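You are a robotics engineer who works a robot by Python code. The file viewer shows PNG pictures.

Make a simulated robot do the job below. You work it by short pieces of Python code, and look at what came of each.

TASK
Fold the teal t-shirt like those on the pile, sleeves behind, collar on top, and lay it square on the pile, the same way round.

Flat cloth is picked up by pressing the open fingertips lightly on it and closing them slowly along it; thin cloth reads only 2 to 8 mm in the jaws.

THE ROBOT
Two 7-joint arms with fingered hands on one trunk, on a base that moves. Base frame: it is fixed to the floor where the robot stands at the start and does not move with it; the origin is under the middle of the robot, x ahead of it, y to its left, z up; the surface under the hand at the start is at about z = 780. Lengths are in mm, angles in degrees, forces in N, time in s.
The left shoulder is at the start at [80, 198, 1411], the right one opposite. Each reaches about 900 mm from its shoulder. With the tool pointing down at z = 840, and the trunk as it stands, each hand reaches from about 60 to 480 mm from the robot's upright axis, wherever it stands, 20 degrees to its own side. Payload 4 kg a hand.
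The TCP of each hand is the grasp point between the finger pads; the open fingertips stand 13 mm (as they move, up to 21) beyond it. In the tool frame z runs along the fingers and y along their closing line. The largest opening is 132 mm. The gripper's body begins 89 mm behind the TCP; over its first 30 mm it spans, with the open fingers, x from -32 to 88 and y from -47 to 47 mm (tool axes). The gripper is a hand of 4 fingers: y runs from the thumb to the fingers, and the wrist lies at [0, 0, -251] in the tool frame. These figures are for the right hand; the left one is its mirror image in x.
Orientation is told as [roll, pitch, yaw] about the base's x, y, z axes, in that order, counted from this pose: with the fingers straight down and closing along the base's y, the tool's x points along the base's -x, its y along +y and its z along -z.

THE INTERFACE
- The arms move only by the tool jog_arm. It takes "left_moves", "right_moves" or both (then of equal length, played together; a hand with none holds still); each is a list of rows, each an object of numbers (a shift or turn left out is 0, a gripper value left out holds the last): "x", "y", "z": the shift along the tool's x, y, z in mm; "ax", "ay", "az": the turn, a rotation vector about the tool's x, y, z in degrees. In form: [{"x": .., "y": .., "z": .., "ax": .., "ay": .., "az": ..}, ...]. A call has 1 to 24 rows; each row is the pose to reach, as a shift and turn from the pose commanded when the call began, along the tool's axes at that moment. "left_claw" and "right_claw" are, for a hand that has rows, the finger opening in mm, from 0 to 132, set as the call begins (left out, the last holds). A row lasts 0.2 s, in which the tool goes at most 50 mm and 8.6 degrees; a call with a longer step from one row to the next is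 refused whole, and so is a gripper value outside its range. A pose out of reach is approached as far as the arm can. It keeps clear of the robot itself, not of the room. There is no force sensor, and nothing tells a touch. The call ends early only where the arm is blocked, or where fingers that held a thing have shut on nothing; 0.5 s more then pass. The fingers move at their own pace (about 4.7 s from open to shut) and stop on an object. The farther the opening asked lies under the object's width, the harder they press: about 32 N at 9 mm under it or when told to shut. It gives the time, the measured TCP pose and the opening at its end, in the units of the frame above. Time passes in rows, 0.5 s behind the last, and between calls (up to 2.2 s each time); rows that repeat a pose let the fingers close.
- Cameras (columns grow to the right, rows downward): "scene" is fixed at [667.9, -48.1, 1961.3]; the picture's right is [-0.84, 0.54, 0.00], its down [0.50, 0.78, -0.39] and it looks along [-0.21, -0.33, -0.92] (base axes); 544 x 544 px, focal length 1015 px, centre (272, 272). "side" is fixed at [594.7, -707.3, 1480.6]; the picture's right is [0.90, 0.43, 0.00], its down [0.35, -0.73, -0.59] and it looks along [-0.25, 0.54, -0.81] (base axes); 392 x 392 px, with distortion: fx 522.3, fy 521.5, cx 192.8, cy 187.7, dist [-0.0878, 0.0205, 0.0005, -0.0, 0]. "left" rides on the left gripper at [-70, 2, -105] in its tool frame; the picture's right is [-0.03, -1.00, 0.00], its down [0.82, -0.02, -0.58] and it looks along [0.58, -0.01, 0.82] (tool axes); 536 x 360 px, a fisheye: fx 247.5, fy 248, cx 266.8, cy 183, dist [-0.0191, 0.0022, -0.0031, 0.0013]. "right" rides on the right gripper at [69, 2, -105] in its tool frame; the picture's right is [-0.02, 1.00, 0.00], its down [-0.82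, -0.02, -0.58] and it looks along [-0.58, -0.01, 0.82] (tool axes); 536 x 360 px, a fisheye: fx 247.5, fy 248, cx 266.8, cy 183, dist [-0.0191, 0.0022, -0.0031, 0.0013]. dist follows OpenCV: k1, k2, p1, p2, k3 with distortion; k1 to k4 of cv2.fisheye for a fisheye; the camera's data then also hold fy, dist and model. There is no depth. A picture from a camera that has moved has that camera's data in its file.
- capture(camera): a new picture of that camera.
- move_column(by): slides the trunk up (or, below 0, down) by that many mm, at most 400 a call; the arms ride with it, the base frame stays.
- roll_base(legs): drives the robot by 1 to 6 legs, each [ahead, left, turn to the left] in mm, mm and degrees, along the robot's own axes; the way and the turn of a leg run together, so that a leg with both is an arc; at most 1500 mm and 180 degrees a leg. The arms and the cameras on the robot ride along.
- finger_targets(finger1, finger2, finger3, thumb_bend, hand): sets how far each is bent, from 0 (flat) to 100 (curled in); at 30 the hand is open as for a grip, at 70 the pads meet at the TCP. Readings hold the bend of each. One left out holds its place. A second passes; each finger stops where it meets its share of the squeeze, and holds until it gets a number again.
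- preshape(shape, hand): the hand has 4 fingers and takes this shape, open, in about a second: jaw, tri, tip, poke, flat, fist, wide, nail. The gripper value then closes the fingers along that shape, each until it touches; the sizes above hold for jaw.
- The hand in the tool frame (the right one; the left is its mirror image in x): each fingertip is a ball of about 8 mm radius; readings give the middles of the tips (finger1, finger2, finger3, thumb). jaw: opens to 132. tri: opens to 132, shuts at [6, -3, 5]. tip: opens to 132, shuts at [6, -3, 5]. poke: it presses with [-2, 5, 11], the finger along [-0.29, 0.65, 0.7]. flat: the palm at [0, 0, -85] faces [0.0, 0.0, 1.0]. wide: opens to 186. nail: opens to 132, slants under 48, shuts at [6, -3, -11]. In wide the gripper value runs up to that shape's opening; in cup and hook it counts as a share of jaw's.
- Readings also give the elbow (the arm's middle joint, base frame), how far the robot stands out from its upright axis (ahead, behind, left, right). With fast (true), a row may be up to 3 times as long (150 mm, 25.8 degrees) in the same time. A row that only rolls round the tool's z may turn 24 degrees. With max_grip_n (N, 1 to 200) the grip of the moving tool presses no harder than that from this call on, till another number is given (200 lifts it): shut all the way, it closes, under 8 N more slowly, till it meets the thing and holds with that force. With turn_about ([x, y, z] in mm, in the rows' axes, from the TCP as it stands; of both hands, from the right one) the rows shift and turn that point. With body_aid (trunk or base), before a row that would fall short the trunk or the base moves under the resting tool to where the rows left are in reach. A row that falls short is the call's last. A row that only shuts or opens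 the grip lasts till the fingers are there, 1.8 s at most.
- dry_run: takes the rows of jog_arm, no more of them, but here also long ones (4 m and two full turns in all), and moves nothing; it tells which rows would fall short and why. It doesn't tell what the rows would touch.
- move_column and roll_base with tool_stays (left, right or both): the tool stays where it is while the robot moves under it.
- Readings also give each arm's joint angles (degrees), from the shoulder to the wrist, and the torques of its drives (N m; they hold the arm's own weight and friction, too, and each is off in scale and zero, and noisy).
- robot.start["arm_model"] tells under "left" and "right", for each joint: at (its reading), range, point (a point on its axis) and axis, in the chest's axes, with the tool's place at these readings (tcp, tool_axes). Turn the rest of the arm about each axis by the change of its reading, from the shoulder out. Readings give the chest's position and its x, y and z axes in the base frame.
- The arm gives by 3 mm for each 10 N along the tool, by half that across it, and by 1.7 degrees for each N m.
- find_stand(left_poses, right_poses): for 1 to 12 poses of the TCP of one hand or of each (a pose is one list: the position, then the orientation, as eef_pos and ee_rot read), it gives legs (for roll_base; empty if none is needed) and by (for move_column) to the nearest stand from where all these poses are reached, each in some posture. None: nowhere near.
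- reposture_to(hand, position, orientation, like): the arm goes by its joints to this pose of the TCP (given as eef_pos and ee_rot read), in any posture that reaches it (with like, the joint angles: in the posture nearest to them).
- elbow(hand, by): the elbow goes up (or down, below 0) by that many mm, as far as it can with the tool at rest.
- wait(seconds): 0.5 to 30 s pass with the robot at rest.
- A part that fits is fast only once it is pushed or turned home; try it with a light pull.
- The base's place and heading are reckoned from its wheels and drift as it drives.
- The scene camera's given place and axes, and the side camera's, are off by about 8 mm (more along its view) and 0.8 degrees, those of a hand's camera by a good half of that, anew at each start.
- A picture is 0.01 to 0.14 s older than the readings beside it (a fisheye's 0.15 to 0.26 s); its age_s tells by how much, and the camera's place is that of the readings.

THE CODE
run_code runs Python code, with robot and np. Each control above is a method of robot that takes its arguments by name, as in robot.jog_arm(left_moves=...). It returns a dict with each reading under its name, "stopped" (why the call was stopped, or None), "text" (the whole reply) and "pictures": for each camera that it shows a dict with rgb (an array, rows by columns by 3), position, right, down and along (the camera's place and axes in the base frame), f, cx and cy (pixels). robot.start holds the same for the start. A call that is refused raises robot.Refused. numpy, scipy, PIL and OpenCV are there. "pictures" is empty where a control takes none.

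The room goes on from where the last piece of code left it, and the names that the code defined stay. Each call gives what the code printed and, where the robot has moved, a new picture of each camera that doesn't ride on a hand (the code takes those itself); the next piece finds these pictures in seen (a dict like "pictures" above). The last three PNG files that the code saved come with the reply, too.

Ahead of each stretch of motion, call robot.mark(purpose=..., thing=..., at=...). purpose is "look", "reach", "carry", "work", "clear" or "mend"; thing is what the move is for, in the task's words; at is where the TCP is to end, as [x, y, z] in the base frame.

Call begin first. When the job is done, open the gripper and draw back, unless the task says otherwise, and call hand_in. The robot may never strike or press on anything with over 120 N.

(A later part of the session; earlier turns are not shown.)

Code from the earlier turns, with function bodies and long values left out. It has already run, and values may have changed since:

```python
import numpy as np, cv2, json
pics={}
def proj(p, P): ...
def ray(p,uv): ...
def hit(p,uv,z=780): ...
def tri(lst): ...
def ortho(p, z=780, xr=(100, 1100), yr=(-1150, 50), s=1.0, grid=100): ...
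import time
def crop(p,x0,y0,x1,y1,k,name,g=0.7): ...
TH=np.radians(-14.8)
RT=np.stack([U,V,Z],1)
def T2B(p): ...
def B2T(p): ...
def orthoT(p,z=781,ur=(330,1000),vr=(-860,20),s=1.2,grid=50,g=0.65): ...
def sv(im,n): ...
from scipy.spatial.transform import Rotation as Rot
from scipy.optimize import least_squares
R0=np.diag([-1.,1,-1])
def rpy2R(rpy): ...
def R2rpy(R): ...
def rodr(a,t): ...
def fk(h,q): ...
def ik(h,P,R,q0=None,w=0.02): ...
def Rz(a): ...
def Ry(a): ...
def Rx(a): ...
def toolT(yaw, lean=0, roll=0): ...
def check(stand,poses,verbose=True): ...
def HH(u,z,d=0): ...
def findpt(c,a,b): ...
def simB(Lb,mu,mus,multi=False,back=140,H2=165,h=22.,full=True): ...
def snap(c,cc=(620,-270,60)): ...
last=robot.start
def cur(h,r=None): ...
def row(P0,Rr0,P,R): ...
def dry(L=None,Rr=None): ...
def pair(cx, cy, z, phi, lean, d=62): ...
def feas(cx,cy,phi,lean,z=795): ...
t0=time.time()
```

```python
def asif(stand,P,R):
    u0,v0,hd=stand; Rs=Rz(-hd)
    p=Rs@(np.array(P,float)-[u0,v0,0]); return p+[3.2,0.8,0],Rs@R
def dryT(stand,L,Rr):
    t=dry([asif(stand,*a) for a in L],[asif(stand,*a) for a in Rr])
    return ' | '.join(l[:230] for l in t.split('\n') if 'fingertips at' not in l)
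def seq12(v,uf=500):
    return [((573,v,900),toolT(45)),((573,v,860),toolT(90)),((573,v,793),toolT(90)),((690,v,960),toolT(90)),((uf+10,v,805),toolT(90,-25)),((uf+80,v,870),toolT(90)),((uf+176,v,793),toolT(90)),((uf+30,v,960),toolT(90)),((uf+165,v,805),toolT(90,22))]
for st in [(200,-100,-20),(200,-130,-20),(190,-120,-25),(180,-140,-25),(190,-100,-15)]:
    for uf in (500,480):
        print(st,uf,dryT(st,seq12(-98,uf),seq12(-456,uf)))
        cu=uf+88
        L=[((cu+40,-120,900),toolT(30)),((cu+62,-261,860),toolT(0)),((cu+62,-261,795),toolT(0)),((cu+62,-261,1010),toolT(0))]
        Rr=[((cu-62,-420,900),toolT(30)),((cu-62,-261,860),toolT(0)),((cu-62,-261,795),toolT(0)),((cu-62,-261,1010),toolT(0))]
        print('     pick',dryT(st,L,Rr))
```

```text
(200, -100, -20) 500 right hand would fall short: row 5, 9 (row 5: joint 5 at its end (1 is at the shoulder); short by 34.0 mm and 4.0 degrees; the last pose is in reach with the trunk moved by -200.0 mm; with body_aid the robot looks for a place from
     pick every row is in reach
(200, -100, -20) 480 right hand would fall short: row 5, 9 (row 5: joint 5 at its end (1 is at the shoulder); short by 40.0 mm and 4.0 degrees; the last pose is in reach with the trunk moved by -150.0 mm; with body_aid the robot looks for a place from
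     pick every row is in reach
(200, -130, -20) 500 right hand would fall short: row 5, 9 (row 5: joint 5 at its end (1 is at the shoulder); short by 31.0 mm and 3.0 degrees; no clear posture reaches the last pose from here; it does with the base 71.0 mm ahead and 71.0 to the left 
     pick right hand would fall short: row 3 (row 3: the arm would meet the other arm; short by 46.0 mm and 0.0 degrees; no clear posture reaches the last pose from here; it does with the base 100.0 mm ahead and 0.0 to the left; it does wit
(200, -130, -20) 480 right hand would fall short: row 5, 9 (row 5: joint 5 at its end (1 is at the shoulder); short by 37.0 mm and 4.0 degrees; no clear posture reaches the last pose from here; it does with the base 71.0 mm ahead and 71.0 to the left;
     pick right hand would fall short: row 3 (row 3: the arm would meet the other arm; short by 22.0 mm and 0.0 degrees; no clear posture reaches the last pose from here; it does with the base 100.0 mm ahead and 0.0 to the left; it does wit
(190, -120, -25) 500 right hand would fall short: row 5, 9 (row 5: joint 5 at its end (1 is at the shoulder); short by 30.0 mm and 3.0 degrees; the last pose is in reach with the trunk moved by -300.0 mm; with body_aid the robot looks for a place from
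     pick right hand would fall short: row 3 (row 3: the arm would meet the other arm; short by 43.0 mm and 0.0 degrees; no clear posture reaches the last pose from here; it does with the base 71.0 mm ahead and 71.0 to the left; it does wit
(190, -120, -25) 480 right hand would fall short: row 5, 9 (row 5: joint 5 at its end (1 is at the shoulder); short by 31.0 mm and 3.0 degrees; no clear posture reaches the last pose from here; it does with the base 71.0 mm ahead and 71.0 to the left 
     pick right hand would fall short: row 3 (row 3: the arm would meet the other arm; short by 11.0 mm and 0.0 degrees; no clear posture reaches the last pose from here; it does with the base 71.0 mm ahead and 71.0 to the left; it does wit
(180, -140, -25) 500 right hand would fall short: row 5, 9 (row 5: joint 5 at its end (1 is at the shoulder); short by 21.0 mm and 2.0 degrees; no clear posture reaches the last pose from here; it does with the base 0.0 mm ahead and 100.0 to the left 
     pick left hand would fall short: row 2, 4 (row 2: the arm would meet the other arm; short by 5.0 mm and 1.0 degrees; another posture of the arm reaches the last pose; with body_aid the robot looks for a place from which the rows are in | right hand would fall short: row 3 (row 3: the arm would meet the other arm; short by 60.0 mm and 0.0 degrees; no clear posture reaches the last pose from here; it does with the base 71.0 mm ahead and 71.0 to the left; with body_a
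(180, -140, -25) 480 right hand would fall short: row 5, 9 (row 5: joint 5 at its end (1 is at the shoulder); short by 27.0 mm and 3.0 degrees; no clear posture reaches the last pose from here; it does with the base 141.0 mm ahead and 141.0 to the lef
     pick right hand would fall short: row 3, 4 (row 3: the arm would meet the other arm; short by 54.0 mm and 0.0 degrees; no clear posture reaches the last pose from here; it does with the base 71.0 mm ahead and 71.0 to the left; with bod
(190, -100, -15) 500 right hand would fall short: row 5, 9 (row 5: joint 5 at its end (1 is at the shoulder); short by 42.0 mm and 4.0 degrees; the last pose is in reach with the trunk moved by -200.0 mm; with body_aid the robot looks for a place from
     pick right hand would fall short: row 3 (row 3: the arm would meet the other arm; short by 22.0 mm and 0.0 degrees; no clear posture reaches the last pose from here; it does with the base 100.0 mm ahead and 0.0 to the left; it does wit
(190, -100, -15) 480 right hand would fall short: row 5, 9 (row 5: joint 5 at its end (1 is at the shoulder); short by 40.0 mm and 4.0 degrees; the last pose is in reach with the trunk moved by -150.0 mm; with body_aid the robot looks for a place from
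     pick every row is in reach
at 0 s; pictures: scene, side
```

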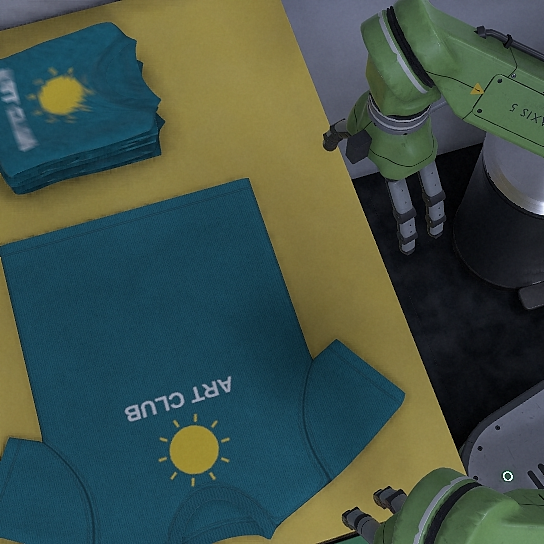

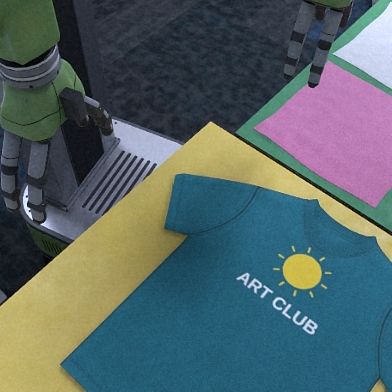

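```python
def mk(uf,l1,l2):
    P=[]
    for h,v in (('right',-456),('left',-98)):
        for n,u,z,l in [('pinch1',573,795,0),('top1',690,950,-5),('lay1',uf+10,800,l1),('pinch2',uf+176,795,0),('top2',uf+30,950,0),('lay2',uf+165,803,l2)]:
            P.append((n,h,(u,v,z),toolT(90,l)))
    return P
for st in [(200,-100,-20,1345),(210,-110,-22,1335)]:
    print(st); check(st,mk(500,-20,18))
```

```text
(200, -100, -20, 1345)
pinch1  right  err   0.0 q [  2. -14.  50.  56. 143. 113. -59.] elbow [ 288. -343. 1068.] local [ 472. -207. -550.]
top1    right  err   0.0 q [ -3.   6.  59.  44. 134. 130. -64.] elbow [ 381. -366. 1138.] local [ 582. -167. -395.]
lay1    right  err   0.1 q [ 14. -27.  25. 100. 161.  98. -64.] elbow [ 168. -286. 1027.] local [ 413. -229. -545.]
pinch2  right  err   0.0 q [ -3.  20.  15.  56. 143. 112. -54.] elbow [ 383. -366. 1073.] local [ 569. -172. -550.]
top2    right  err   0.0 q [  4. -31.  78.  67. 118. 150. -86.] elbow [ 261. -336. 1113.] local [ 432. -222. -395.]
lay2    right  err   0.1 q [ -5.  42.  10.  25. 137. 116. -53.] elbow [ 463. -380. 1145.] local [ 559. -175. -542.]
pinch1  left   err   0.0 q [-14. -21.  21. 102. 135. 127. -11.] elbow [ 320.   75. 1020.] local [ 350.  129. -550.]
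top1    left   err   0.0 q [ -6. -20.  61.  78. 114. 152. -39.] elbow [ 412.   26. 1084.] local [ 460.  169. -395.]
lay1    left   err   0.0 q [-42. -47.  33. 106. 131. 100.  32.] elbow [ 282.  174. 1058.] local [ 291.  108. -545.]
pinch2  left   err   0.0 q [ -5. -13.  38.  73. 139. 120. -16.] elbow [ 398.   33. 1044.] local [ 447.  165. -550.]
top2    left   err   0.0 q [-20. -57.  78.  93. 117. 151. -23.] elbow [ 305.   91. 1110.] local [ 309.  115. -395.]
lay2    left   err   0.0 q [ -1.  -4.  44.  50. 135. 137. -29.] elbow [ 458.   14. 1073.] local [ 436.  161. -542.]
(210, -110, -22, 1335)
pinch1  right  err   0.0 q [ -2. -16.  52.  58. 142. 116. -59.] elbow [ 285. -349. 1060.] local [ 466. -185. -540.]
top1    right  err   0.0 q [ -6.   4.  61.  44. 133. 133. -65.] elbow [ 381. -372. 1131.] local [ 575. -141. -385.]
lay1    right  err   0.0 q [ 10. -34.  35.  97. 161.  97. -62.] elbow [ 164. -293. 1029.] local [ 408. -208. -535.]
pinch2  right  err   0.0 q [ -6.  15.  24.  53. 143. 113. -53.] elbow [ 381. -371. 1068.] local [ 562. -146. -540.]
top2    right  err   0.0 q [  1. -35.  84.  64. 119. 149. -84.] elbow [ 258. -342. 1115.] local [ 426. -201. -385.]
lay2    right  err   0.1 q [ -8.  36.  18.  26. 135. 120. -55.] elbow [ 457. -384. 1131.] local [ 551. -150. -532.]
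pinch1  left   err   0.0 q [-11. -25.  21. 107. 133. 129. -13.] elbow [ 318.   71. 1013.] local [ 332.  147. -540.]
top1    left   err   0.0 q [ -3. -27.  67.  80. 112. 154. -42.] elbow [ 411.   20. 1080.] local [ 441.  191. -385.]
lay1    left   err   0.0 q [-43. -52.  35. 109. 131. 101.  34.] elbow [ 294.  179. 1061.] local [ 274.  124. -535.]
pinch2  left   err   0.0 q [ -2. -20.  43.  75. 138. 122. -18.] elbow [ 396.   28. 1037.] local [ 428.  186. -540.]
top2    left   err   0.0 q [-18. -63.  79.  98. 116. 152. -24.] elbow [ 304.   88. 1108.] local [ 292.  131. -385.]
lay2    left   err   0.0 q [  2. -10.  49.  54. 131. 142. -34.] elbow [ 455.    9. 1062.] local [ 417.  182. -532.]
at 0 s; pictures: none, as the robot has not moved
```

```python
def leg_to(stand):
    x,y,hd=last['robot x, y, heading']; tgt=T2B([stand[0],stand[1],0]); th=np.radians(stand[2])+TH-np.radians(hd)
    d=(Rz(-hd)@(tgt-[x,y,0]))[:2]
    M=np.eye(2) if abs(th)<1e-6 else np.array([[np.sin(th),-(1-np.cos(th))],[1-np.cos(th),np.sin(th)]])/th
    w=np.linalg.solve(M,d); return [float(w[0]),float(w[1]),float(np.degrees(th))]
def curT(h,r=None):
    p,R=cur(h,r); return B2T(p),RT.T@R
def show(r=None):
    r=r or last
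    print('t',r['t'],'stopped',r['stopped'],'robot',B2T(list(r['robot x, y, heading'][:2])+[0])[:2],r['robot x, y, heading'][2]+14.8,'chest z',r['chest position'][2])
    for h in ('left','right'):
        p,R=curT(h,r); print(' ',h,p,R2rpy(R),'gap',r[h+'_finger_gap'],'bend',r[h+'_bend'],'\n     tips',r[h+'_fingertips'],'\n     q',r[h+'_joint angles'],'tau',r[h+'_joint torques'])
pics0=pics
lg=leg_to((200,-100,-20)); print(lg)
robot.mark(purpose='reach',thing='teal t-shirt',at=[float(a) for a in T2B((573,-98,793))])
last=robot.roll_base(legs=[lg]); print(last['text'][:300]); show()
if not last['stopped']:
    last=robot.move_column(by=-65); show()
```

```text
[204.64723433459736, -93.98274352125382, -34.8]
t: 2.8
left_eef_pos: [535.1, -495.2, 978.6]
left_ee_rot: [0.1, 0.1, -35.3]
left_finger_gap: 132.0
left_shape: jaw
left_bend: [30.0, 30.0, 30.0, 30.0]
left_fingertips: [[-18.3, 74.4, 5.7], [17.8, 73.8, 5.4], [17.6, -74.1, 4.6], [-18.9, -73.9, 4.9]]
left_joint angles: [-32.2, 13.4, 37.4, 58.3, 126.1, 
t 2.8 stopped None robot [ 200.29 -102.33] -20.599999999999998 chest z 1407.8
  left [ 643.84 -342.08  978.6 ] [  0.1   0.1 -20.5] gap 132.0 bend [30.0, 30.0, 30.0, 30.0] 
     tips [[-18.3, 74.4, 5.7], [17.8, 73.8, 5.4], [17.6, -74.1, 4.6], [-18.9, -73.9, 4.9]] 
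     q [-32.2, 13.4, 37.4, 58.3, 126.1, 140.1, -111.7] tau [1.28, 13.05, 13.11, 6.91, -0.04, 0.12, -0.1]
  right [ 320.84 -599.33  978.7 ] [  0.2   0.  -20.8] gap 132.0 bend [30.0, 30.0, 30.0, 30.0] 
     tips [[18.3, 73.8, 5.6], [-17.9, 74.5, 4.9], [-17.5, -73.8, 5.5], [17.6, -74.3, 5.1]] 
     q [47.5, -38.0, 65.9, 85.7, 118.7, 149.6, -18.8] tau [1.65, 4.06, 10.3, 7.69, -0.04, 0.18, 0.01]
t 4.2 stopped None robot [ 200.29 -102.33] -20.599999999999998 chest z 1345.0
  left [ 643.55 -340.19  915.1 ] [ -0.1   0.  -20.4] gap 132.0 bend [30.0, 30.0, 30.0, 30.0] 
     tips [[-18.3, 74.4, 5.7], [17.8, 73.8, 5.4], [17.6, -74.1, 4.6], [-18.9, -73.9, 4.9]] 
     q [-32.2, 14.2, 36.1, 58.5, 126.5, 139.6, -111.3] tau [0.43, 13.81, 13.16, 6.97, 0.04, -0.03, -0.01]
  right [ 320.24 -597.83  915.  ] [  0.    0.  -20.7] gap 132.0 bend [30.0, 30.0, 30.0, 30.0] 
     tips [[18.3, 73.8, 5.6], [-17.9, 74.5, 4.9], [-17.5, -73.8, 5.5], [17.6, -74.3, 5.1]] 
     q [47.4, -36.9, 64.8, 85.6, 118.6, 149.5, -18.6] tau [2.03, 5.38, 10.0, 7.23, 0.06, -0.05, -0.02]
at 4 s; pictures: scene, side
```

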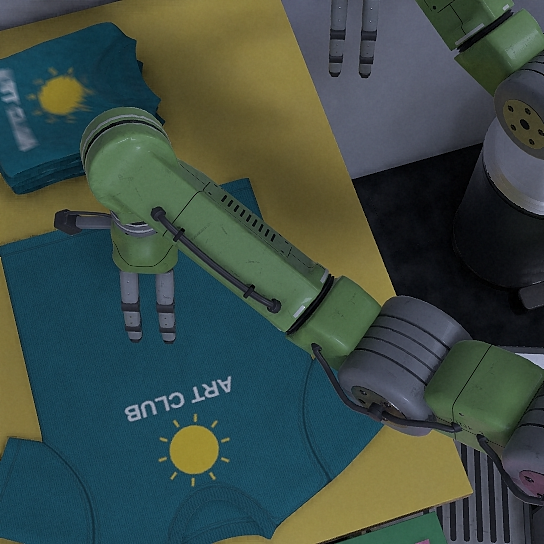

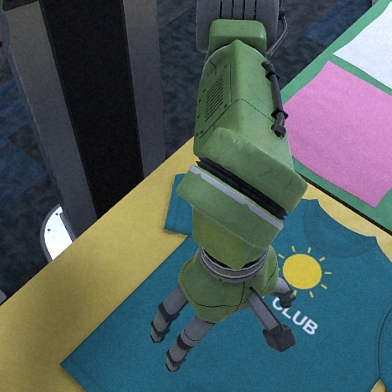

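```python
from scipy.spatial.transform import Slerp
from scipy.interpolate import PchipInterpolator, CubicSpline
LOG=[]
def shoot(cams=('scene','side','left','right'),tag=''):
    d={}
    for c in cams:
        r=robot.capture(camera=c); d[c]=r['pictures'][c]
    d['state']={k:v for k,v in last.items() if k not in('pictures','text')}; d['tag']=tag; LOG.append(d); return d
p1=shoot(tag='stand')
def ease(n,a=0.25,b=0.25):
    t=(np.arange(n*20)+.5)/(n*20); v=np.ones_like(t)
    if a>0: v=np.minimum(v,np.sin(np.minimum(t/a,1)*np.pi/2))
    if b>0: v=np.minimum(v,np.sin(np.minimum((1-t)/b,1)*np.pi/2))
    s=np.cumsum(v); return s[19::20]/s[-1]
def path(h,wps,n,ts=None,a=0.25,b=0.25,start=None):
    P0,Rr0=start or CMD.get(h) or curT(h)
    Ps=np.array([P0]+[w[0] for w in wps],float); Rs=[Rr0]+[w[1] for w in wps]
    if ts is None:
        d=np.r_[0,np.cumsum(np.linalg.norm(np.diff(Ps,axis=0),axis=1)+1e-3)]; ts=d/d[-1]
    else: ts=np.r_[0,ts]
    s=np.clip(ease(n,a,b),0,1); P=PchipInterpolator(ts,Ps)(s) if len(Ps)>2 else Ps[0]+s[:,None]*(Ps[1]-Ps[0])
    R=Slerp(ts,Rot.from_matrix(np.array(Rs)))(s).as_matrix()
    return list(zip(P,R))
CMD={}   # last commanded pose (table frame)
def rowsT(h,pl):
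    P0,Rr0=CMD.get(h) or curT(h); return [row(P0,Rr0,P,R) for P,R in pl]
def go(L=None,Rr=None,dry_only=False,check_first=True,**kw):
    global last
    mv={}
    if L is not None: mv['left_moves']=rowsT('left',L)
    if Rr is not None: mv['right_moves']=rowsT('right',Rr)
    if check_first or dry_only:
        t=robot.dry_run(**mv)['text']
        if dry_only or not t.startswith('every'):
            print('DRY:',t); return False
    last=robot.jog_arm(**mv,**kw)
    if L is not None: CMD['left']=(np.array(L[-1][0],float),L[-1][1])
    if Rr is not None: CMD['right']=(np.array(Rr[-1][0],float),Rr[-1][1])
    if last['stopped']: print('STOPPED',last['stopped'],last['text'][:600])
    return not last['stopped']
L=path('left',[((573,-98,845),toolT(90))],18); Rr=path('right',[((500,-500,890),toolT(52)),((573,-456,845),toolT(90))],18,ts=[0.66,1])
robot.mark(purpose='reach',thing='teal t-shirt',at=[float(a) for a in T2B((573,-98,793))])
ok=go(L,Rr,left_claw=52,right_claw=52); show()
p2=shoot(tag='hover1')
def up(p,k=2,g=0.7): return cv2.resize(np.clip((p['rgb']/255.)**g*255,0,255).astype(np.uint8),None,fx=k,fy=k,interpolation=cv2.INTER_CUBIC)
sv(up(p2['left']),'a.png'); sv(up(p2['right']),'b.png'); sv(np.vstack([up(p1['left'],1.5),up(p1['right'],1.5)]),'c.png')
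```

```text
t 8.8 stopped None robot [ 200.29 -102.33] -20.599999999999998 chest z 1345.0
  left [572.46 -96.57 845.2 ] [-0.2 -0.2 89.9] gap 51.2 bend [54.0, 54.0, 54.0, 54.0] 
     tips [[-18.0, 34.2, 5.4], [17.9, 34.1, 5.0], [17.7, -33.8, 4.8], [-17.8, -34.2, 5.1]] 
     q [-13.3, -23.5, 25.4, 108.5, 123.7, 142.7, -22.3] tau [-0.01, 3.92, 9.17, 6.91, -0.06, 0.06, -0.02]
  right [ 572.63 -455.02  845.8 ] [ 0.  0. 90.] gap 52.1 bend [55.0, 55.0, 54.0, 54.0] 
     tips [[16.9, 34.2, 4.7], [-17.3, 33.7, 4.7], [-18.1, -34.6, 4.9], [17.6, -34.1, 5.4]] 
     q [0.4, -16.2, 54.6, 62.6, 135.6, 125.9, -65.3] tau [2.59, 8.66, 11.35, 7.86, -0.04, 0.07, -0.08]
at 9 s; pictures: scene, side, a.png, b.png, c.png
```

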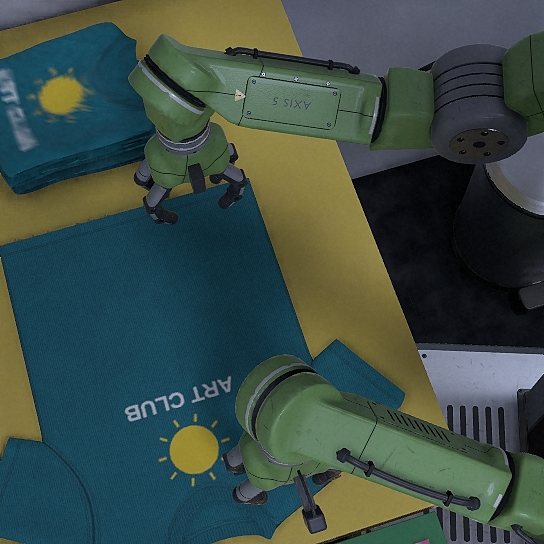

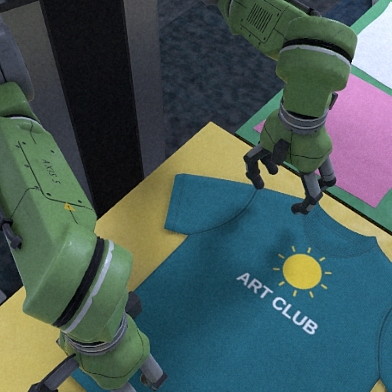

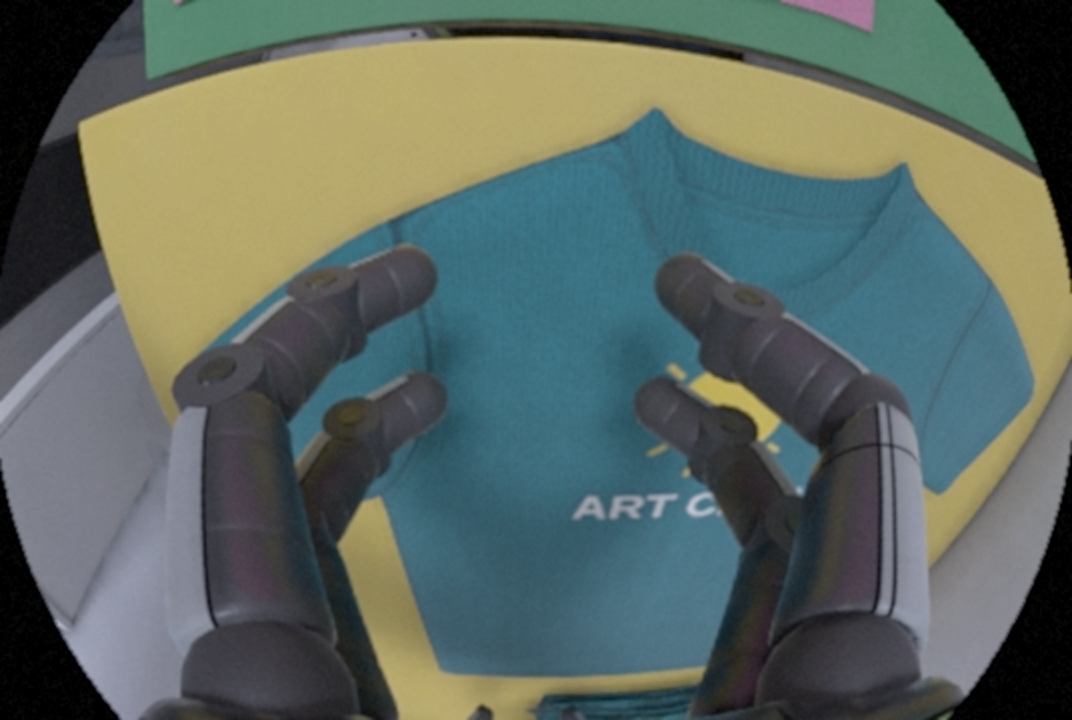

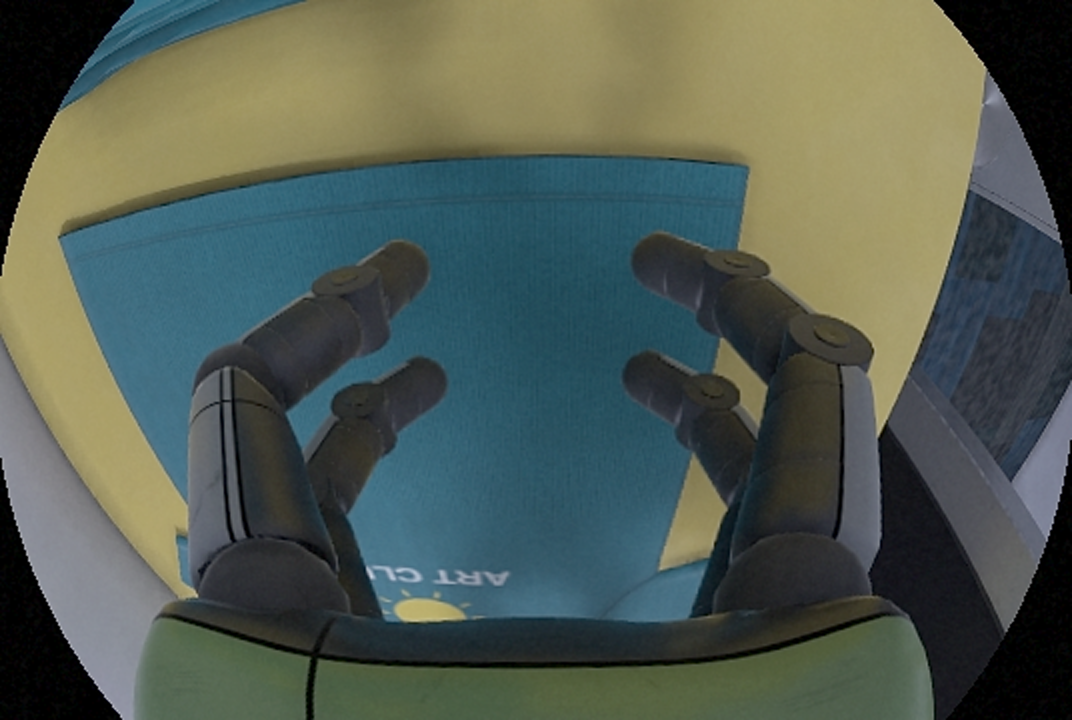

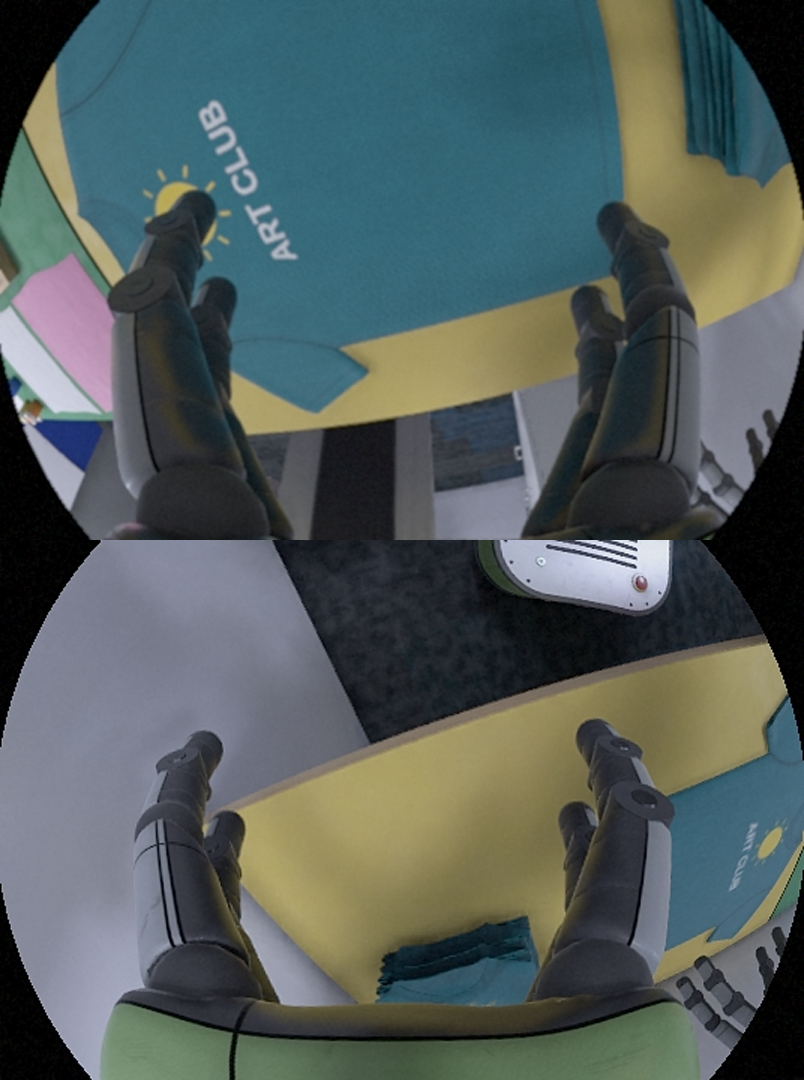

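```python
feat={'hemN':(495,-486),'hemF':(827,-487),'pitN':(495,-223),'slvN2':(459,-238),'slvN1':(403,-148),'colN':(609,-36),'colF':(713,-36),'sun':(662,-160),'A':(603,-228),'B':(722,-224),'slvF2':(867,-240),'slvF1':(920,-148),'pitF':(830,-224),'tab':(367,-8),'shN':(522,-75)}
views={'scene':pics0['scene'],'side':pics0['side'],'L0':pics0['left'],'R0':pics0['right'],'L1':p1['left'],'R1':p1['right'],'L2':p2['left'],'R2':p2['right']}
def patch(p,c,z=782,hw=30,s=1.6):
    return orthoT(p,z=z,ur=(c[0]-hw,c[0]+hw),vr=(c[1]-hw,c[1]+hw),s=s,grid=0)
rows_=[]
for vn,p in views.items():
    r=[]
    for fn,c in feat.items():
        im=patch(p,c); cv2.drawMarker(im,(48,48),(255,0,0),cv2.MARKER_CROSS,6); cv2.putText(im,vn+' '+fn,(1,10),0,0.35,(255,255,255),1); r.append(im)
    rows_.append(np.hstack(r))
sv(np.vstack(rows_),'a.png')
```

```text
at 9 s; pictures: a.png
```

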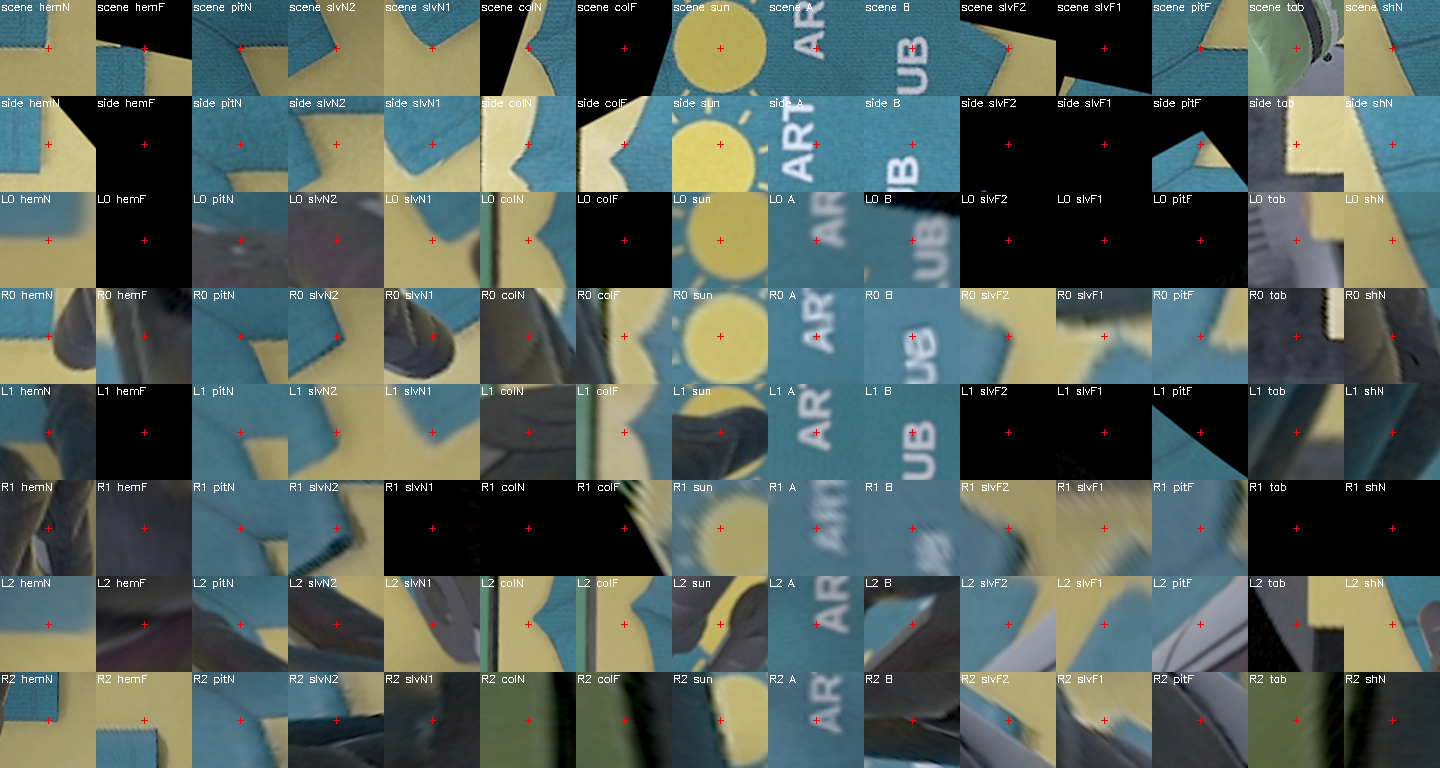

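```python
valid={'scene':'hemN pitN slvN2 slvN1 colN sun A B slvF2 pitF','side':'hemN pitN slvN2 slvN1 colN colF sun A B tab','L0':'hemN slvN1 colN sun A B','R0':'hemN pitN slvN2 colF sun A B slvF2 pitF','L1':'pitN slvN2 slvN1 colF A B','R1':'slvN2 sun A','L2':'pitN colN colF A tab','R2':'hemN A'}
ref={f:('scene',feat[f]) for f in feat}; ref['colF']=('L2',(724,-40)); ref['tab']=('L2',(364,-15)); ref['A']=('scene',(610,-224)); ref['B']=('scene',(721,-224)); ref['colN']=('L2',(612,-39))
def chan(im,f):
    im=im.astype(np.float32)
    return cv2.GaussianBlur(im[...,0]/(im[...,2]+20) if f not in('A','B','tab') else im[...,0],(0,0),2)
obs=[]; S=3.; tiles=[]
for vn,fs in valid.items():
    for f in fs.split():
        rv,c=ref[f]; hw=36 if f=='sun' else (14 if f in 'AB' else 9)
        t=chan(patch(views[rv],c,hw=hw,s=S),f); sr=24 if vn in('side','R1','L0') else 13
        big=patch(views[vn],c,hw=hw+sr,s=S); m=cv2.matchTemplate(chan(big,f),t,cv2.TM_CCOEFF_NORMED)
        _,sc,_,(cx,cy)=cv2.minMaxLoc(m); pt=(c[0]+sr-cy/S,c[1]+sr-cx/S,782)
        obs.append((vn,f,proj(views[vn],T2B(pt)),sc))
        im=patch(views[vn],pt,hw=20,s=2.4)[:95,:95].copy(); cv2.drawMarker(im,(48,48),(255,0,0),cv2.MARKER_CROSS,6); cv2.putText(im,f'{vn} {f}',(1,10),0,0.35,(255,255,255),1); tiles.append(im)
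while len(tiles)%12: tiles.append(tiles[0]*0)
sv(np.vstack([np.hstack(tiles[i:i+12]) for i in range(0,len(tiles),12)]),'a.png')
def tipsB(st,h):
    P,R=cur(h,st); return P+np.array(st[h+'_fingertips'])@R.T
def overlay(p,pts,box,k,rad=8):
    x0,y0,x1,y1=box; im=cv2.resize(np.clip((p['rgb'][y0:y1,x0:x1]/255.)**0.55*255,0,255).astype(np.uint8),None,fx=k,fy=k,interpolation=cv2.INTER_CUBIC)
    for P in pts:
        uv=proj(p,P); r=rad*p['f']/np.linalg.norm(P-p['position'])
        cv2.circle(im,(int((uv[0]-x0+.5)*k),int((uv[1]-y0+.5)*k)),int(r*k),(255,0,0),1)
    return im
st=p2['state']
sv(np.vstack([overlay(p2[h],tipsB(st,h),(160,105,380,230),4) for h in('left','right')]),'b.png')
al=np.vstack([tipsB(st,'left'),tipsB(st,'right')])
sv(np.hstack([np.vstack([overlay(p2['scene'],al,(130,160,270,240),5),overlay(p2['scene'],al,(210,440,350,520),5)]),overlay(p2['side'],al,(235,120,335,220),8)]),'c.png')
```

```text
at 9 s; pictures: a.png, b.png, c.png
```

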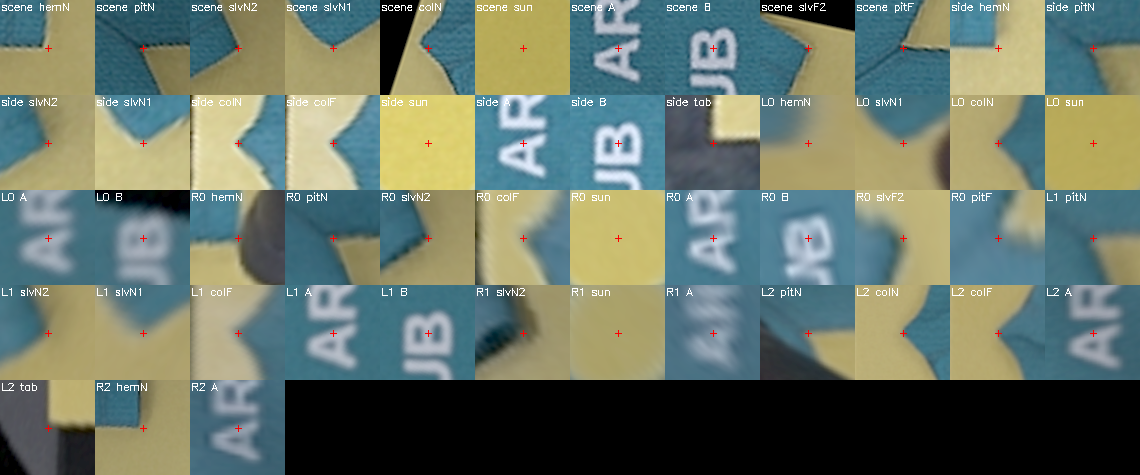

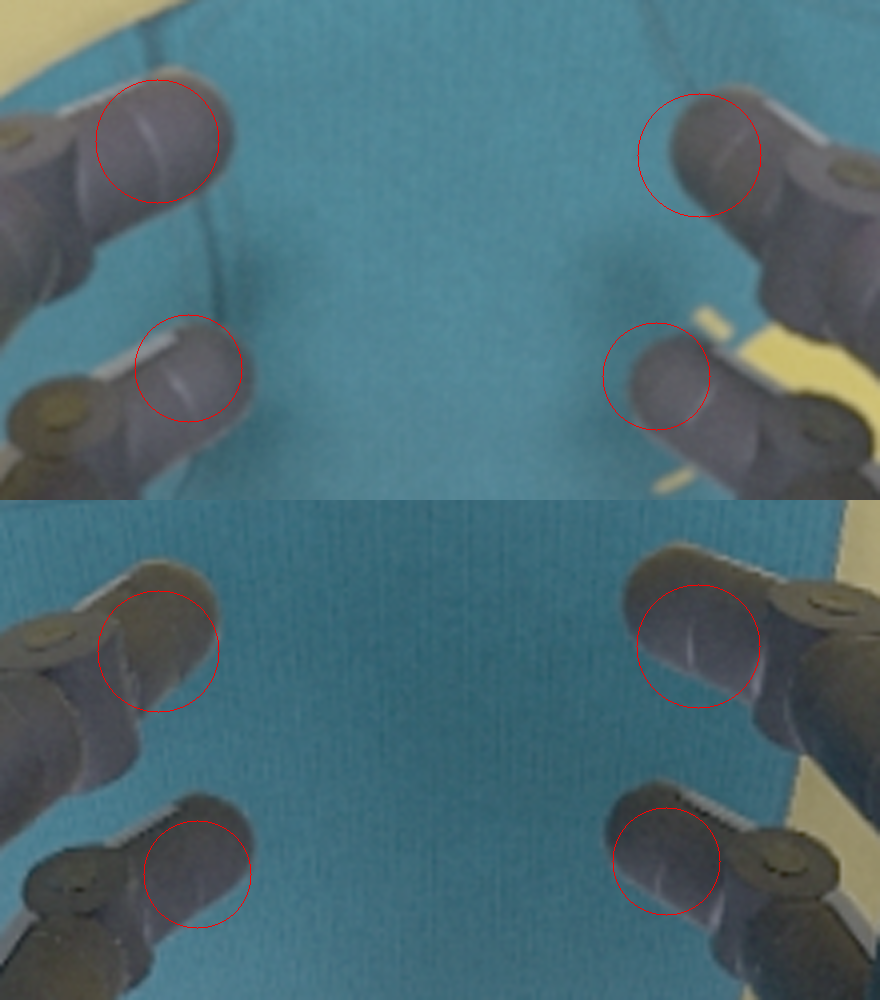

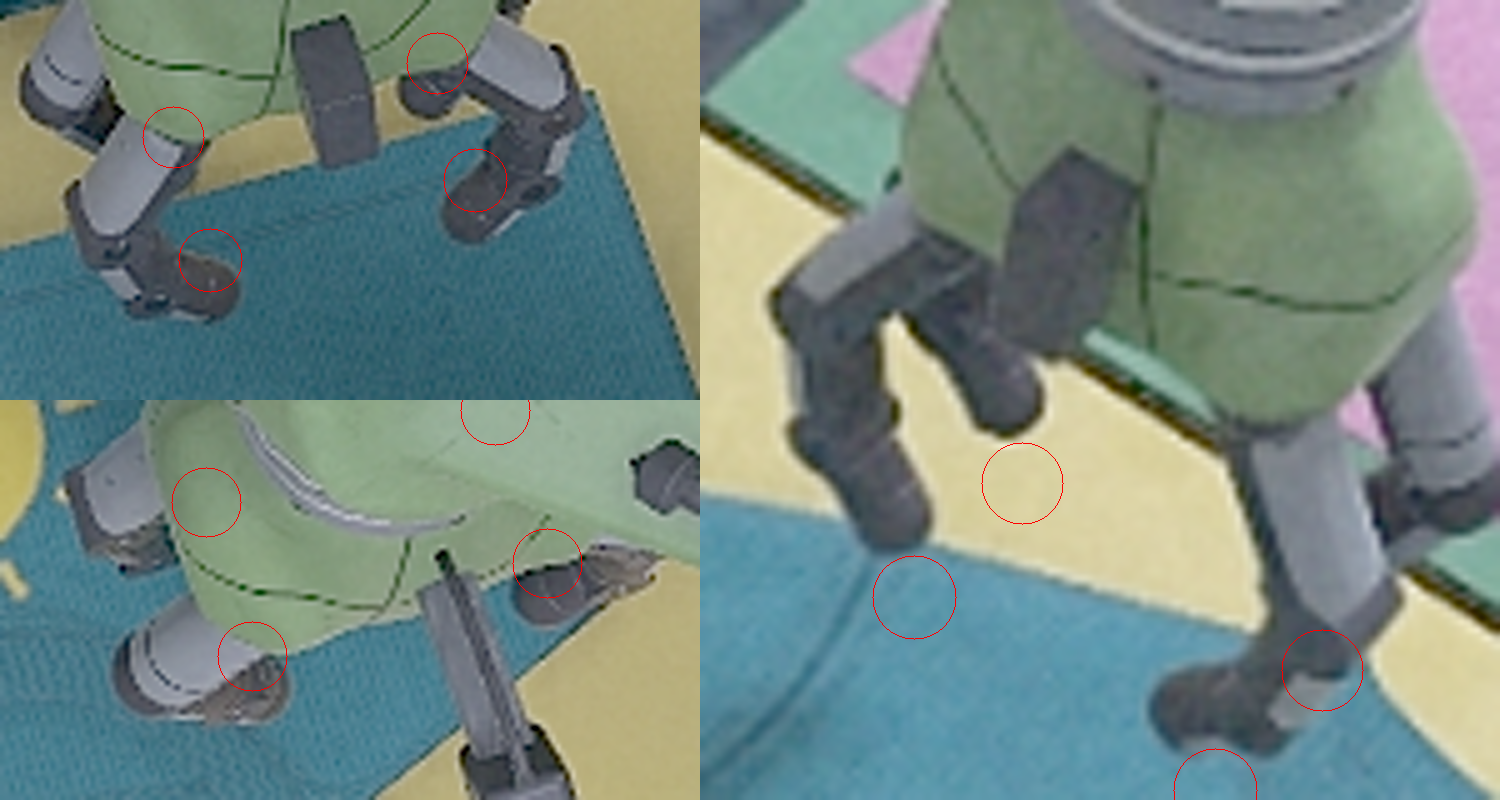

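```python
def px(x,y,x0,y0,k): return np.array([x/k-.5+x0,y/k-.5+y0])
tipobs=[]
def addtips(cam,p,pts,lst,x0,y0,k,pred=None):
    uv=proj(p,pts)
    for i,(x,y) in enumerate(lst):
        o=px(x,y,x0,y0,k); q=o if pred is None else px(*pred[i],x0,y0,k)
        tipobs.append((cam,p,pts[np.argmin(np.linalg.norm(uv-q,axis=1))],o))
addtips('left',p2['left'],tipsB(st,'left'),[(172,128),(733,147),(200,378),(684,388)],160,105,4)
addtips('right',p2['right'],tipsB(st,'right'),[(157,121),(683,104),(199,347),(658,333)],160,105,4)
addtips('scene',p2['scene'],tipsB(st,'right'),[(209,291),(472,213),(430,88)],130,160,5,[(210,260),(475,180),(437,63)])
addtips('scene',p2['scene'],tipsB(st,'left'),[(256,290),(547,193)],210,440,5,[(252,256),(547,163)])
addtips('side',p2['side'],tipsB(st,'left'),[(302,393),(191,510),(489,708)],235,120,8,[(322,483),(214,597),(515,790)])
obs2=[o for o in obs if not(o[0]=='R1' and o[1]!='sun')]
obs2.append(('R2','hemF',np.array([30.2,118.3]),1)); obs2.append(('scene','hemF',proj(views['scene'],T2B((827,-487,782))),1))
camof={'scene':'scene','side':'side','L0':'left','L1':'left','L2':'left','R0':'right','R1':'right','R2':'right'}
fn=sorted({o[1] for o in obs2}); cams=['scene','side','left','right']
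def adj(p,d):
    M=np.stack([p['right'],p['down'],p['along']],1); M2=M@Rot.from_rotvec(np.radians(d[3:])).as_matrix()
    q=dict(p); q['position']=p['position']+M@d[:3]; q['right'],q['down'],q['along']=M2.T; return q
def res(x):
    D={c:x[6*i:6*i+6] for i,c in enumerate(cams)}; dr=x[24:27]; z=x[27]; F=x[28:].reshape(-1,2); r=[]
    for vn,f,uv,sc in obs2:
        P=T2B(np.r_[F[fn.index(f)],z if f!='tab' else z-2.5])
        if vn in('L0','R0'): P=Rz(dr[2])@P+[dr[0],dr[1],0]
        r+=list((proj(adj(views[vn],D[camof[vn]]),P)-uv)/(0.6 if vn in('scene','side') else 0.8))
    for c,p,P,uv in tipobs: r+=list((proj(adj(p,D[c]),P)-uv)/(0.9 if c in('scene','side') else 1.2))
    for c in cams: r+=list(D[c]/(np.array([6,6,9,.6,.6,.6]) if c in('scene','side') else np.array([3,3,4,.4,.4,.4])))
    r+=list(dr/[4,4,.5]); r.append((z-782.5)/4)
    return np.array(r)
x0=np.r_[np.zeros(27),782,np.array([ref[f][1] for f in fn],float).ravel()]
s=least_squares(res,x0,loss='soft_l1'); x=s.x
cov=np.linalg.inv(s.jac.T@s.jac); sd=np.sqrt(np.diag(cov))
CAL={c:x[6*i:6*i+6] for i,c in enumerate(cams)}
print(CAL,'drift',x[24:27],'z',x[27],'+-',sd[27],'rms',np.sqrt(np.mean(s.fun**2)))
for f,v,e in zip(fn,x[28:].reshape(-1,2),sd[28:].reshape(-1,2)): print(f,v,e)
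def C(d,c): return adj(d[c],CAL[c])
sv(orthoT(C(pics0,'scene'),z=x[27]),'a.png')
sv(np.hstack([orthoT(C(p2,'left'),z=x[27],ur=(420,760),vr=(-260,0),s=2),orthoT(C(p2,'right'),z=x[27],ur=(420,760),vr=(-560,-300),s=2)]),'b.png')
```

```text
{'scene': array([-4.33, -4.34, -0.31,  0.08,  0.24,  0.16]), 'side': array([ 2.43,  5.17, -1.1 , -0.79,  0.09, -0.14]), 'left': array([-2.79,  0.27,  5.55,  0.22,  0.08, -0.14]), 'right': array([ 0.41,  4.72, -3.17,  0.12,  0.17,  0.04])} drift [-0.19 -2.31  0.51] z 784.2078401315084 +- 0.7797903798948155 rms 0.7271839683140617
A [ 607.78 -229.21] [0.48 0.63]
B [ 718.68 -229.51] [0.68 0.71]
colF [715.4  -42.41] [0.84 0.95]
colN [607.5  -41.27] [0.6  0.72]
hemF [ 823.45 -492.38] [1.28 1.13]
hemN [ 491.79 -491.13] [0.76 0.69]
pitF [ 827.69 -229.96] [1.09 1.02]
pitN [ 492.95 -228.02] [0.59 0.65]
slvF2 [ 864.75 -246.09] [1.17 1.08]
slvN1 [ 400.98 -152.71] [0.78 0.78]
slvN2 [ 456.63 -242.41] [0.7  0.71]
sun [ 660.09 -165.57] [0.65 0.73]
tab [365.88 -18.65] [1.33 1.01]
at 9 s; pictures: a.png, b.png
```

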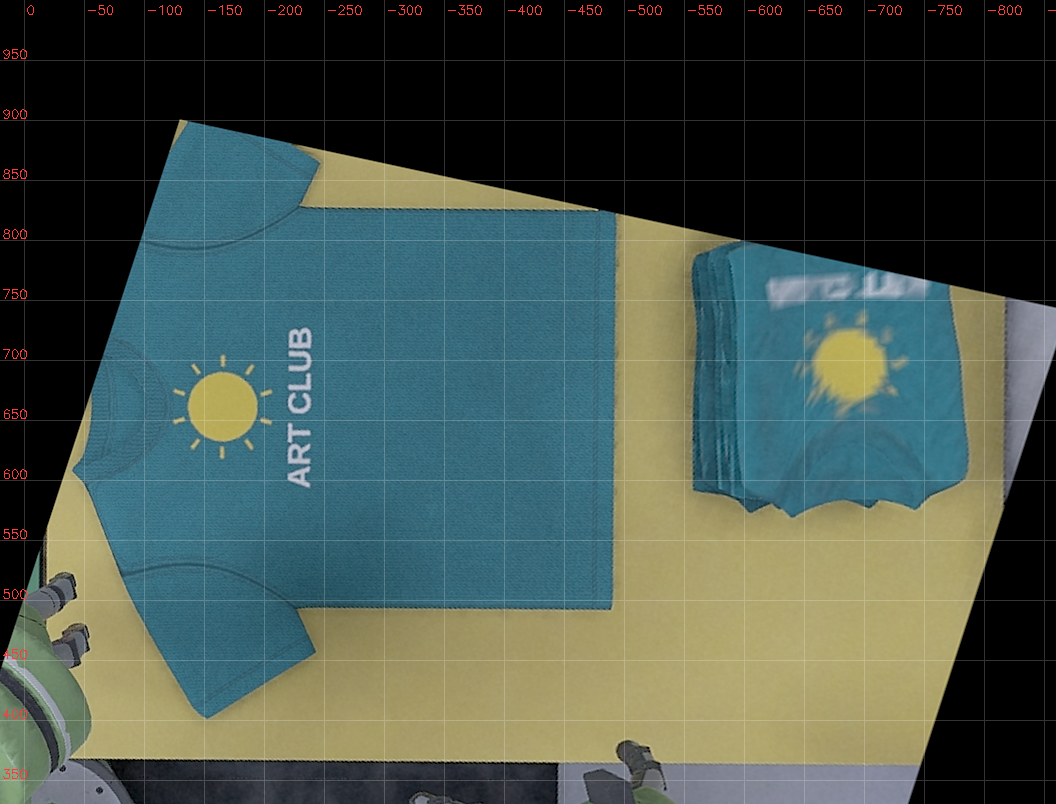

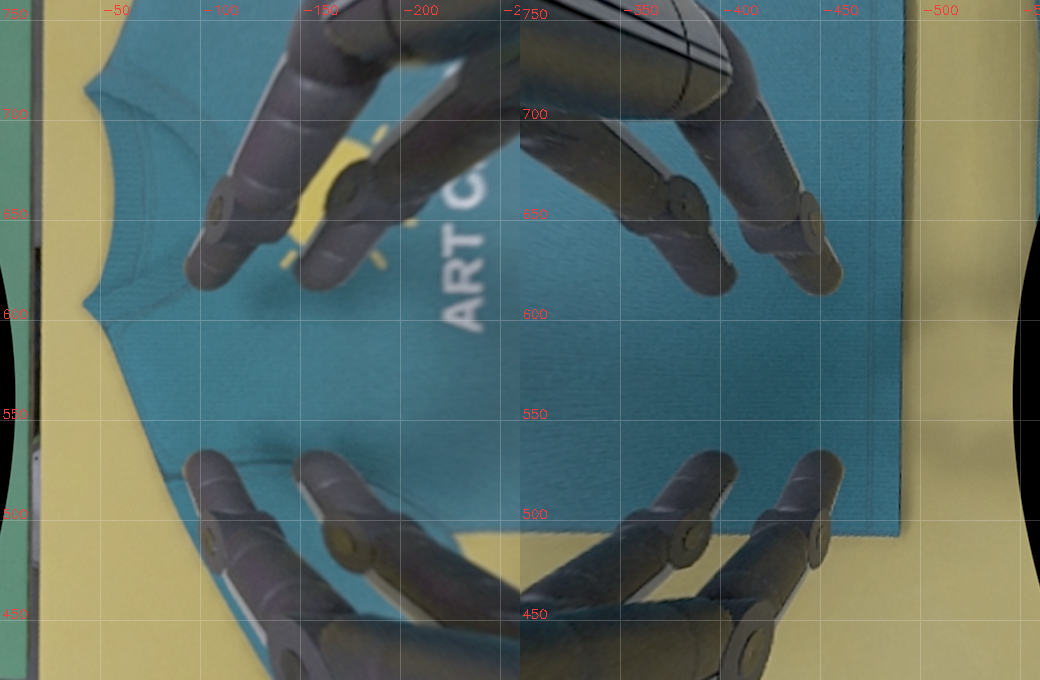

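```python
robot.mark(purpose='reach',thing='teal t-shirt',at=[float(a) for a in T2B((573,-103,795))])
L=path('left',[((573,-103,808),toolT(90)),((573,-103,794.5),toolT(90))],7,a=0.2,b=0.6)
Rr=path('right',[((570,-461,808),toolT(90)),((570,-461,794.5),toolT(90))],7,a=0.2,b=0.6)
ok=go(L,Rr); show()
p3=shoot(tag='touch1')
sv(np.vstack([up(p3['left'],1.7),up(p3['right'],1.7)]),'a.png')
```

```text
t 10.6 stopped None robot [ 200.29 -102.33] -20.599999999999998 chest z 1345.2
  left [ 572.27 -102.1   796.3 ] [-0.1  0.3 89.9] gap 51.4 bend [55.0, 55.0, 55.0, 54.0] 
     tips [[-18.0, 34.2, 5.4], [17.9, 34.1, 5.0], [17.7, -33.8, 4.8], [-17.8, -34.2, 5.1]] 
     q [-13.9, -19.7, 16.6, 105.5, 134.6, 127.8, -11.3] tau [0.39, 4.0, 6.49, 5.08, 0.17, 0.04, 0.01]
  right [ 569.69 -459.93  796.8 ] [-0.1  0.  90. ] gap 52.1 bend [55.0, 55.0, 54.0, 54.0] 
     tips [[16.9, 34.2, 4.7], [-17.3, 33.7, 4.7], [-18.1, -34.6, 4.9], [17.6, -34.1, 5.4]] 
     q [1.2, -13.0, 46.4, 60.9, 141.6, 115.6, -60.2] tau [2.1, 8.97, 9.9, 6.7, 0.03, 0.1, -0.06]
at 11 s; pictures: scene, side, a.png
```

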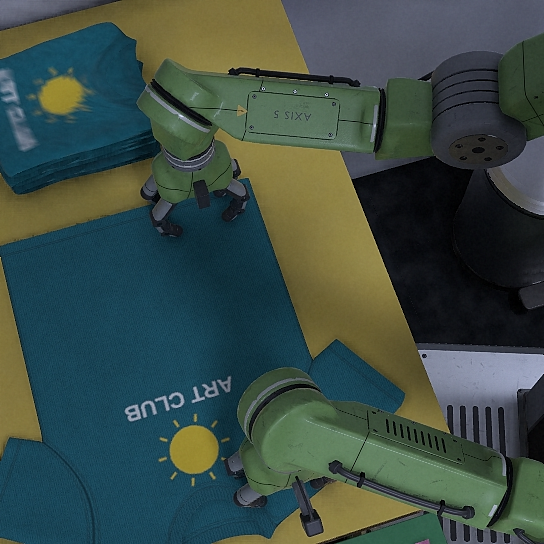

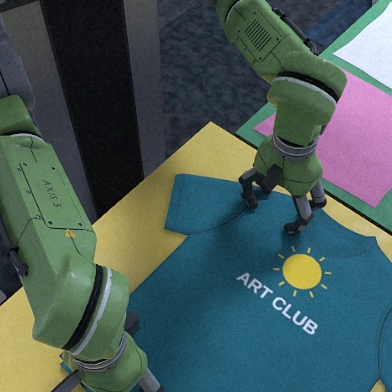

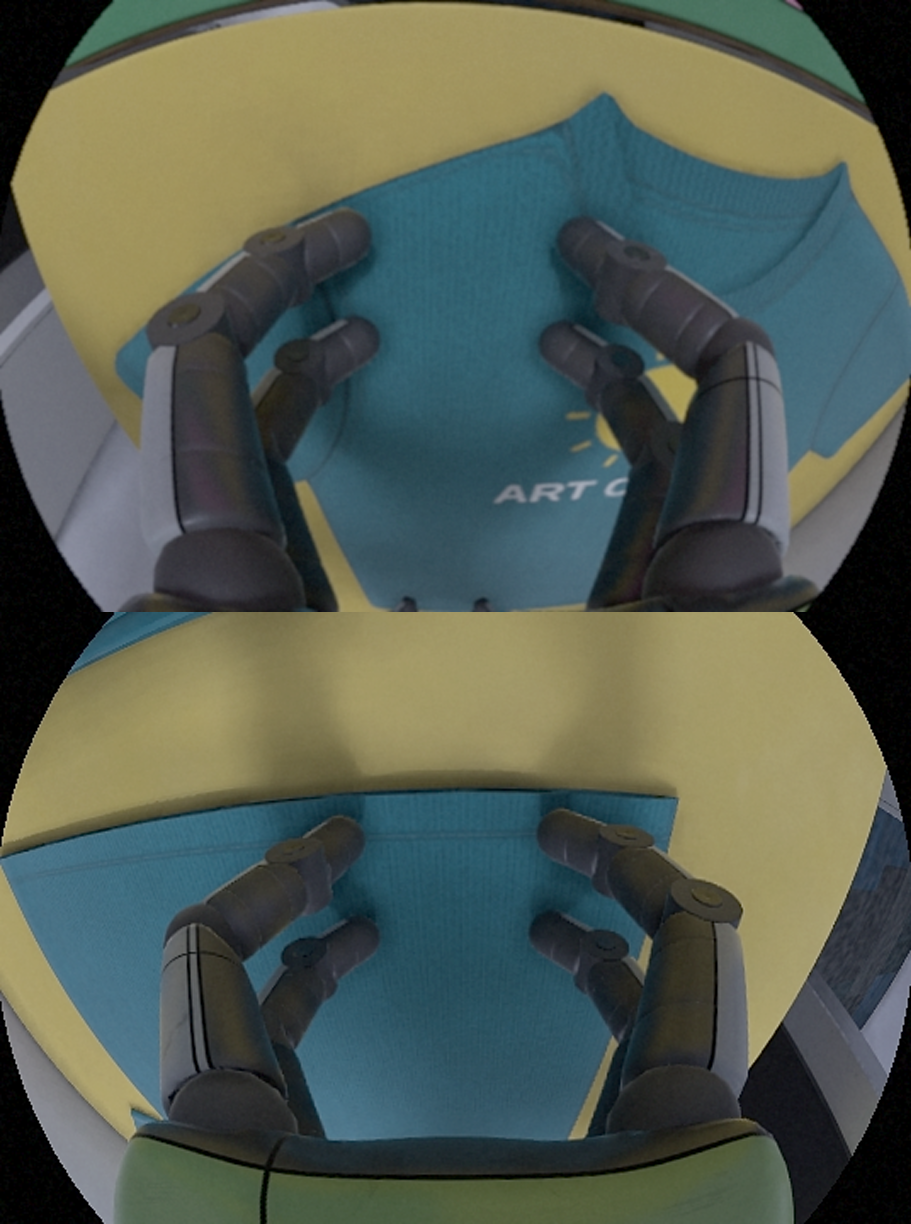

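```python
robot.mark(purpose='work',thing='teal t-shirt',at=[float(a) for a in T2B((573,-103,795))])
ok=go([CMD['left']]*2,[CMD['right']]*2,check_first=False,left_claw=0,right_claw=0); show()
p4=shoot(tag='pinch1')
sv(np.vstack([up(p4['left'],1.7),up(p4['right'],1.7)]),'a.png')
```

```text
t 13.7 stopped None robot [ 200.29 -102.33] -20.599999999999998 chest z 1345.0
  left [ 573.12 -102.19  796.8 ] [-0.1  0.4 89.9] gap 0.0 bend [69.0, 70.0, 70.0, 71.0] 
     tips [[-18.1, 9.2, 5.9], [17.2, 9.3, 5.0], [17.8, -8.4, 5.8], [-17.7, -6.9, 4.4]] 
     q [-13.7, -19.6, 16.7, 105.5, 134.5, 128.0, -11.4] tau [0.36, 3.13, 6.19, 4.79, -0.28, 0.05, -0.05]
  right [ 570.58 -459.8   798.  ] [-0.2  0.  90. ] gap 0.0 bend [68.0, 70.0, 70.0, 70.0] 
     tips [[17.9, 11.3, 5.6], [-18.3, 8.5, 5.8], [-18.1, -7.5, 6.2], [18.6, -5.2, 4.7]] 
     q [1.2, -12.9, 46.5, 61.0, 141.5, 115.8, -60.2] tau [2.3, 7.45, 8.62, 6.09, -0.24, -0.09, 0.0]
at 14 s; pictures: scene, side, a.png
```

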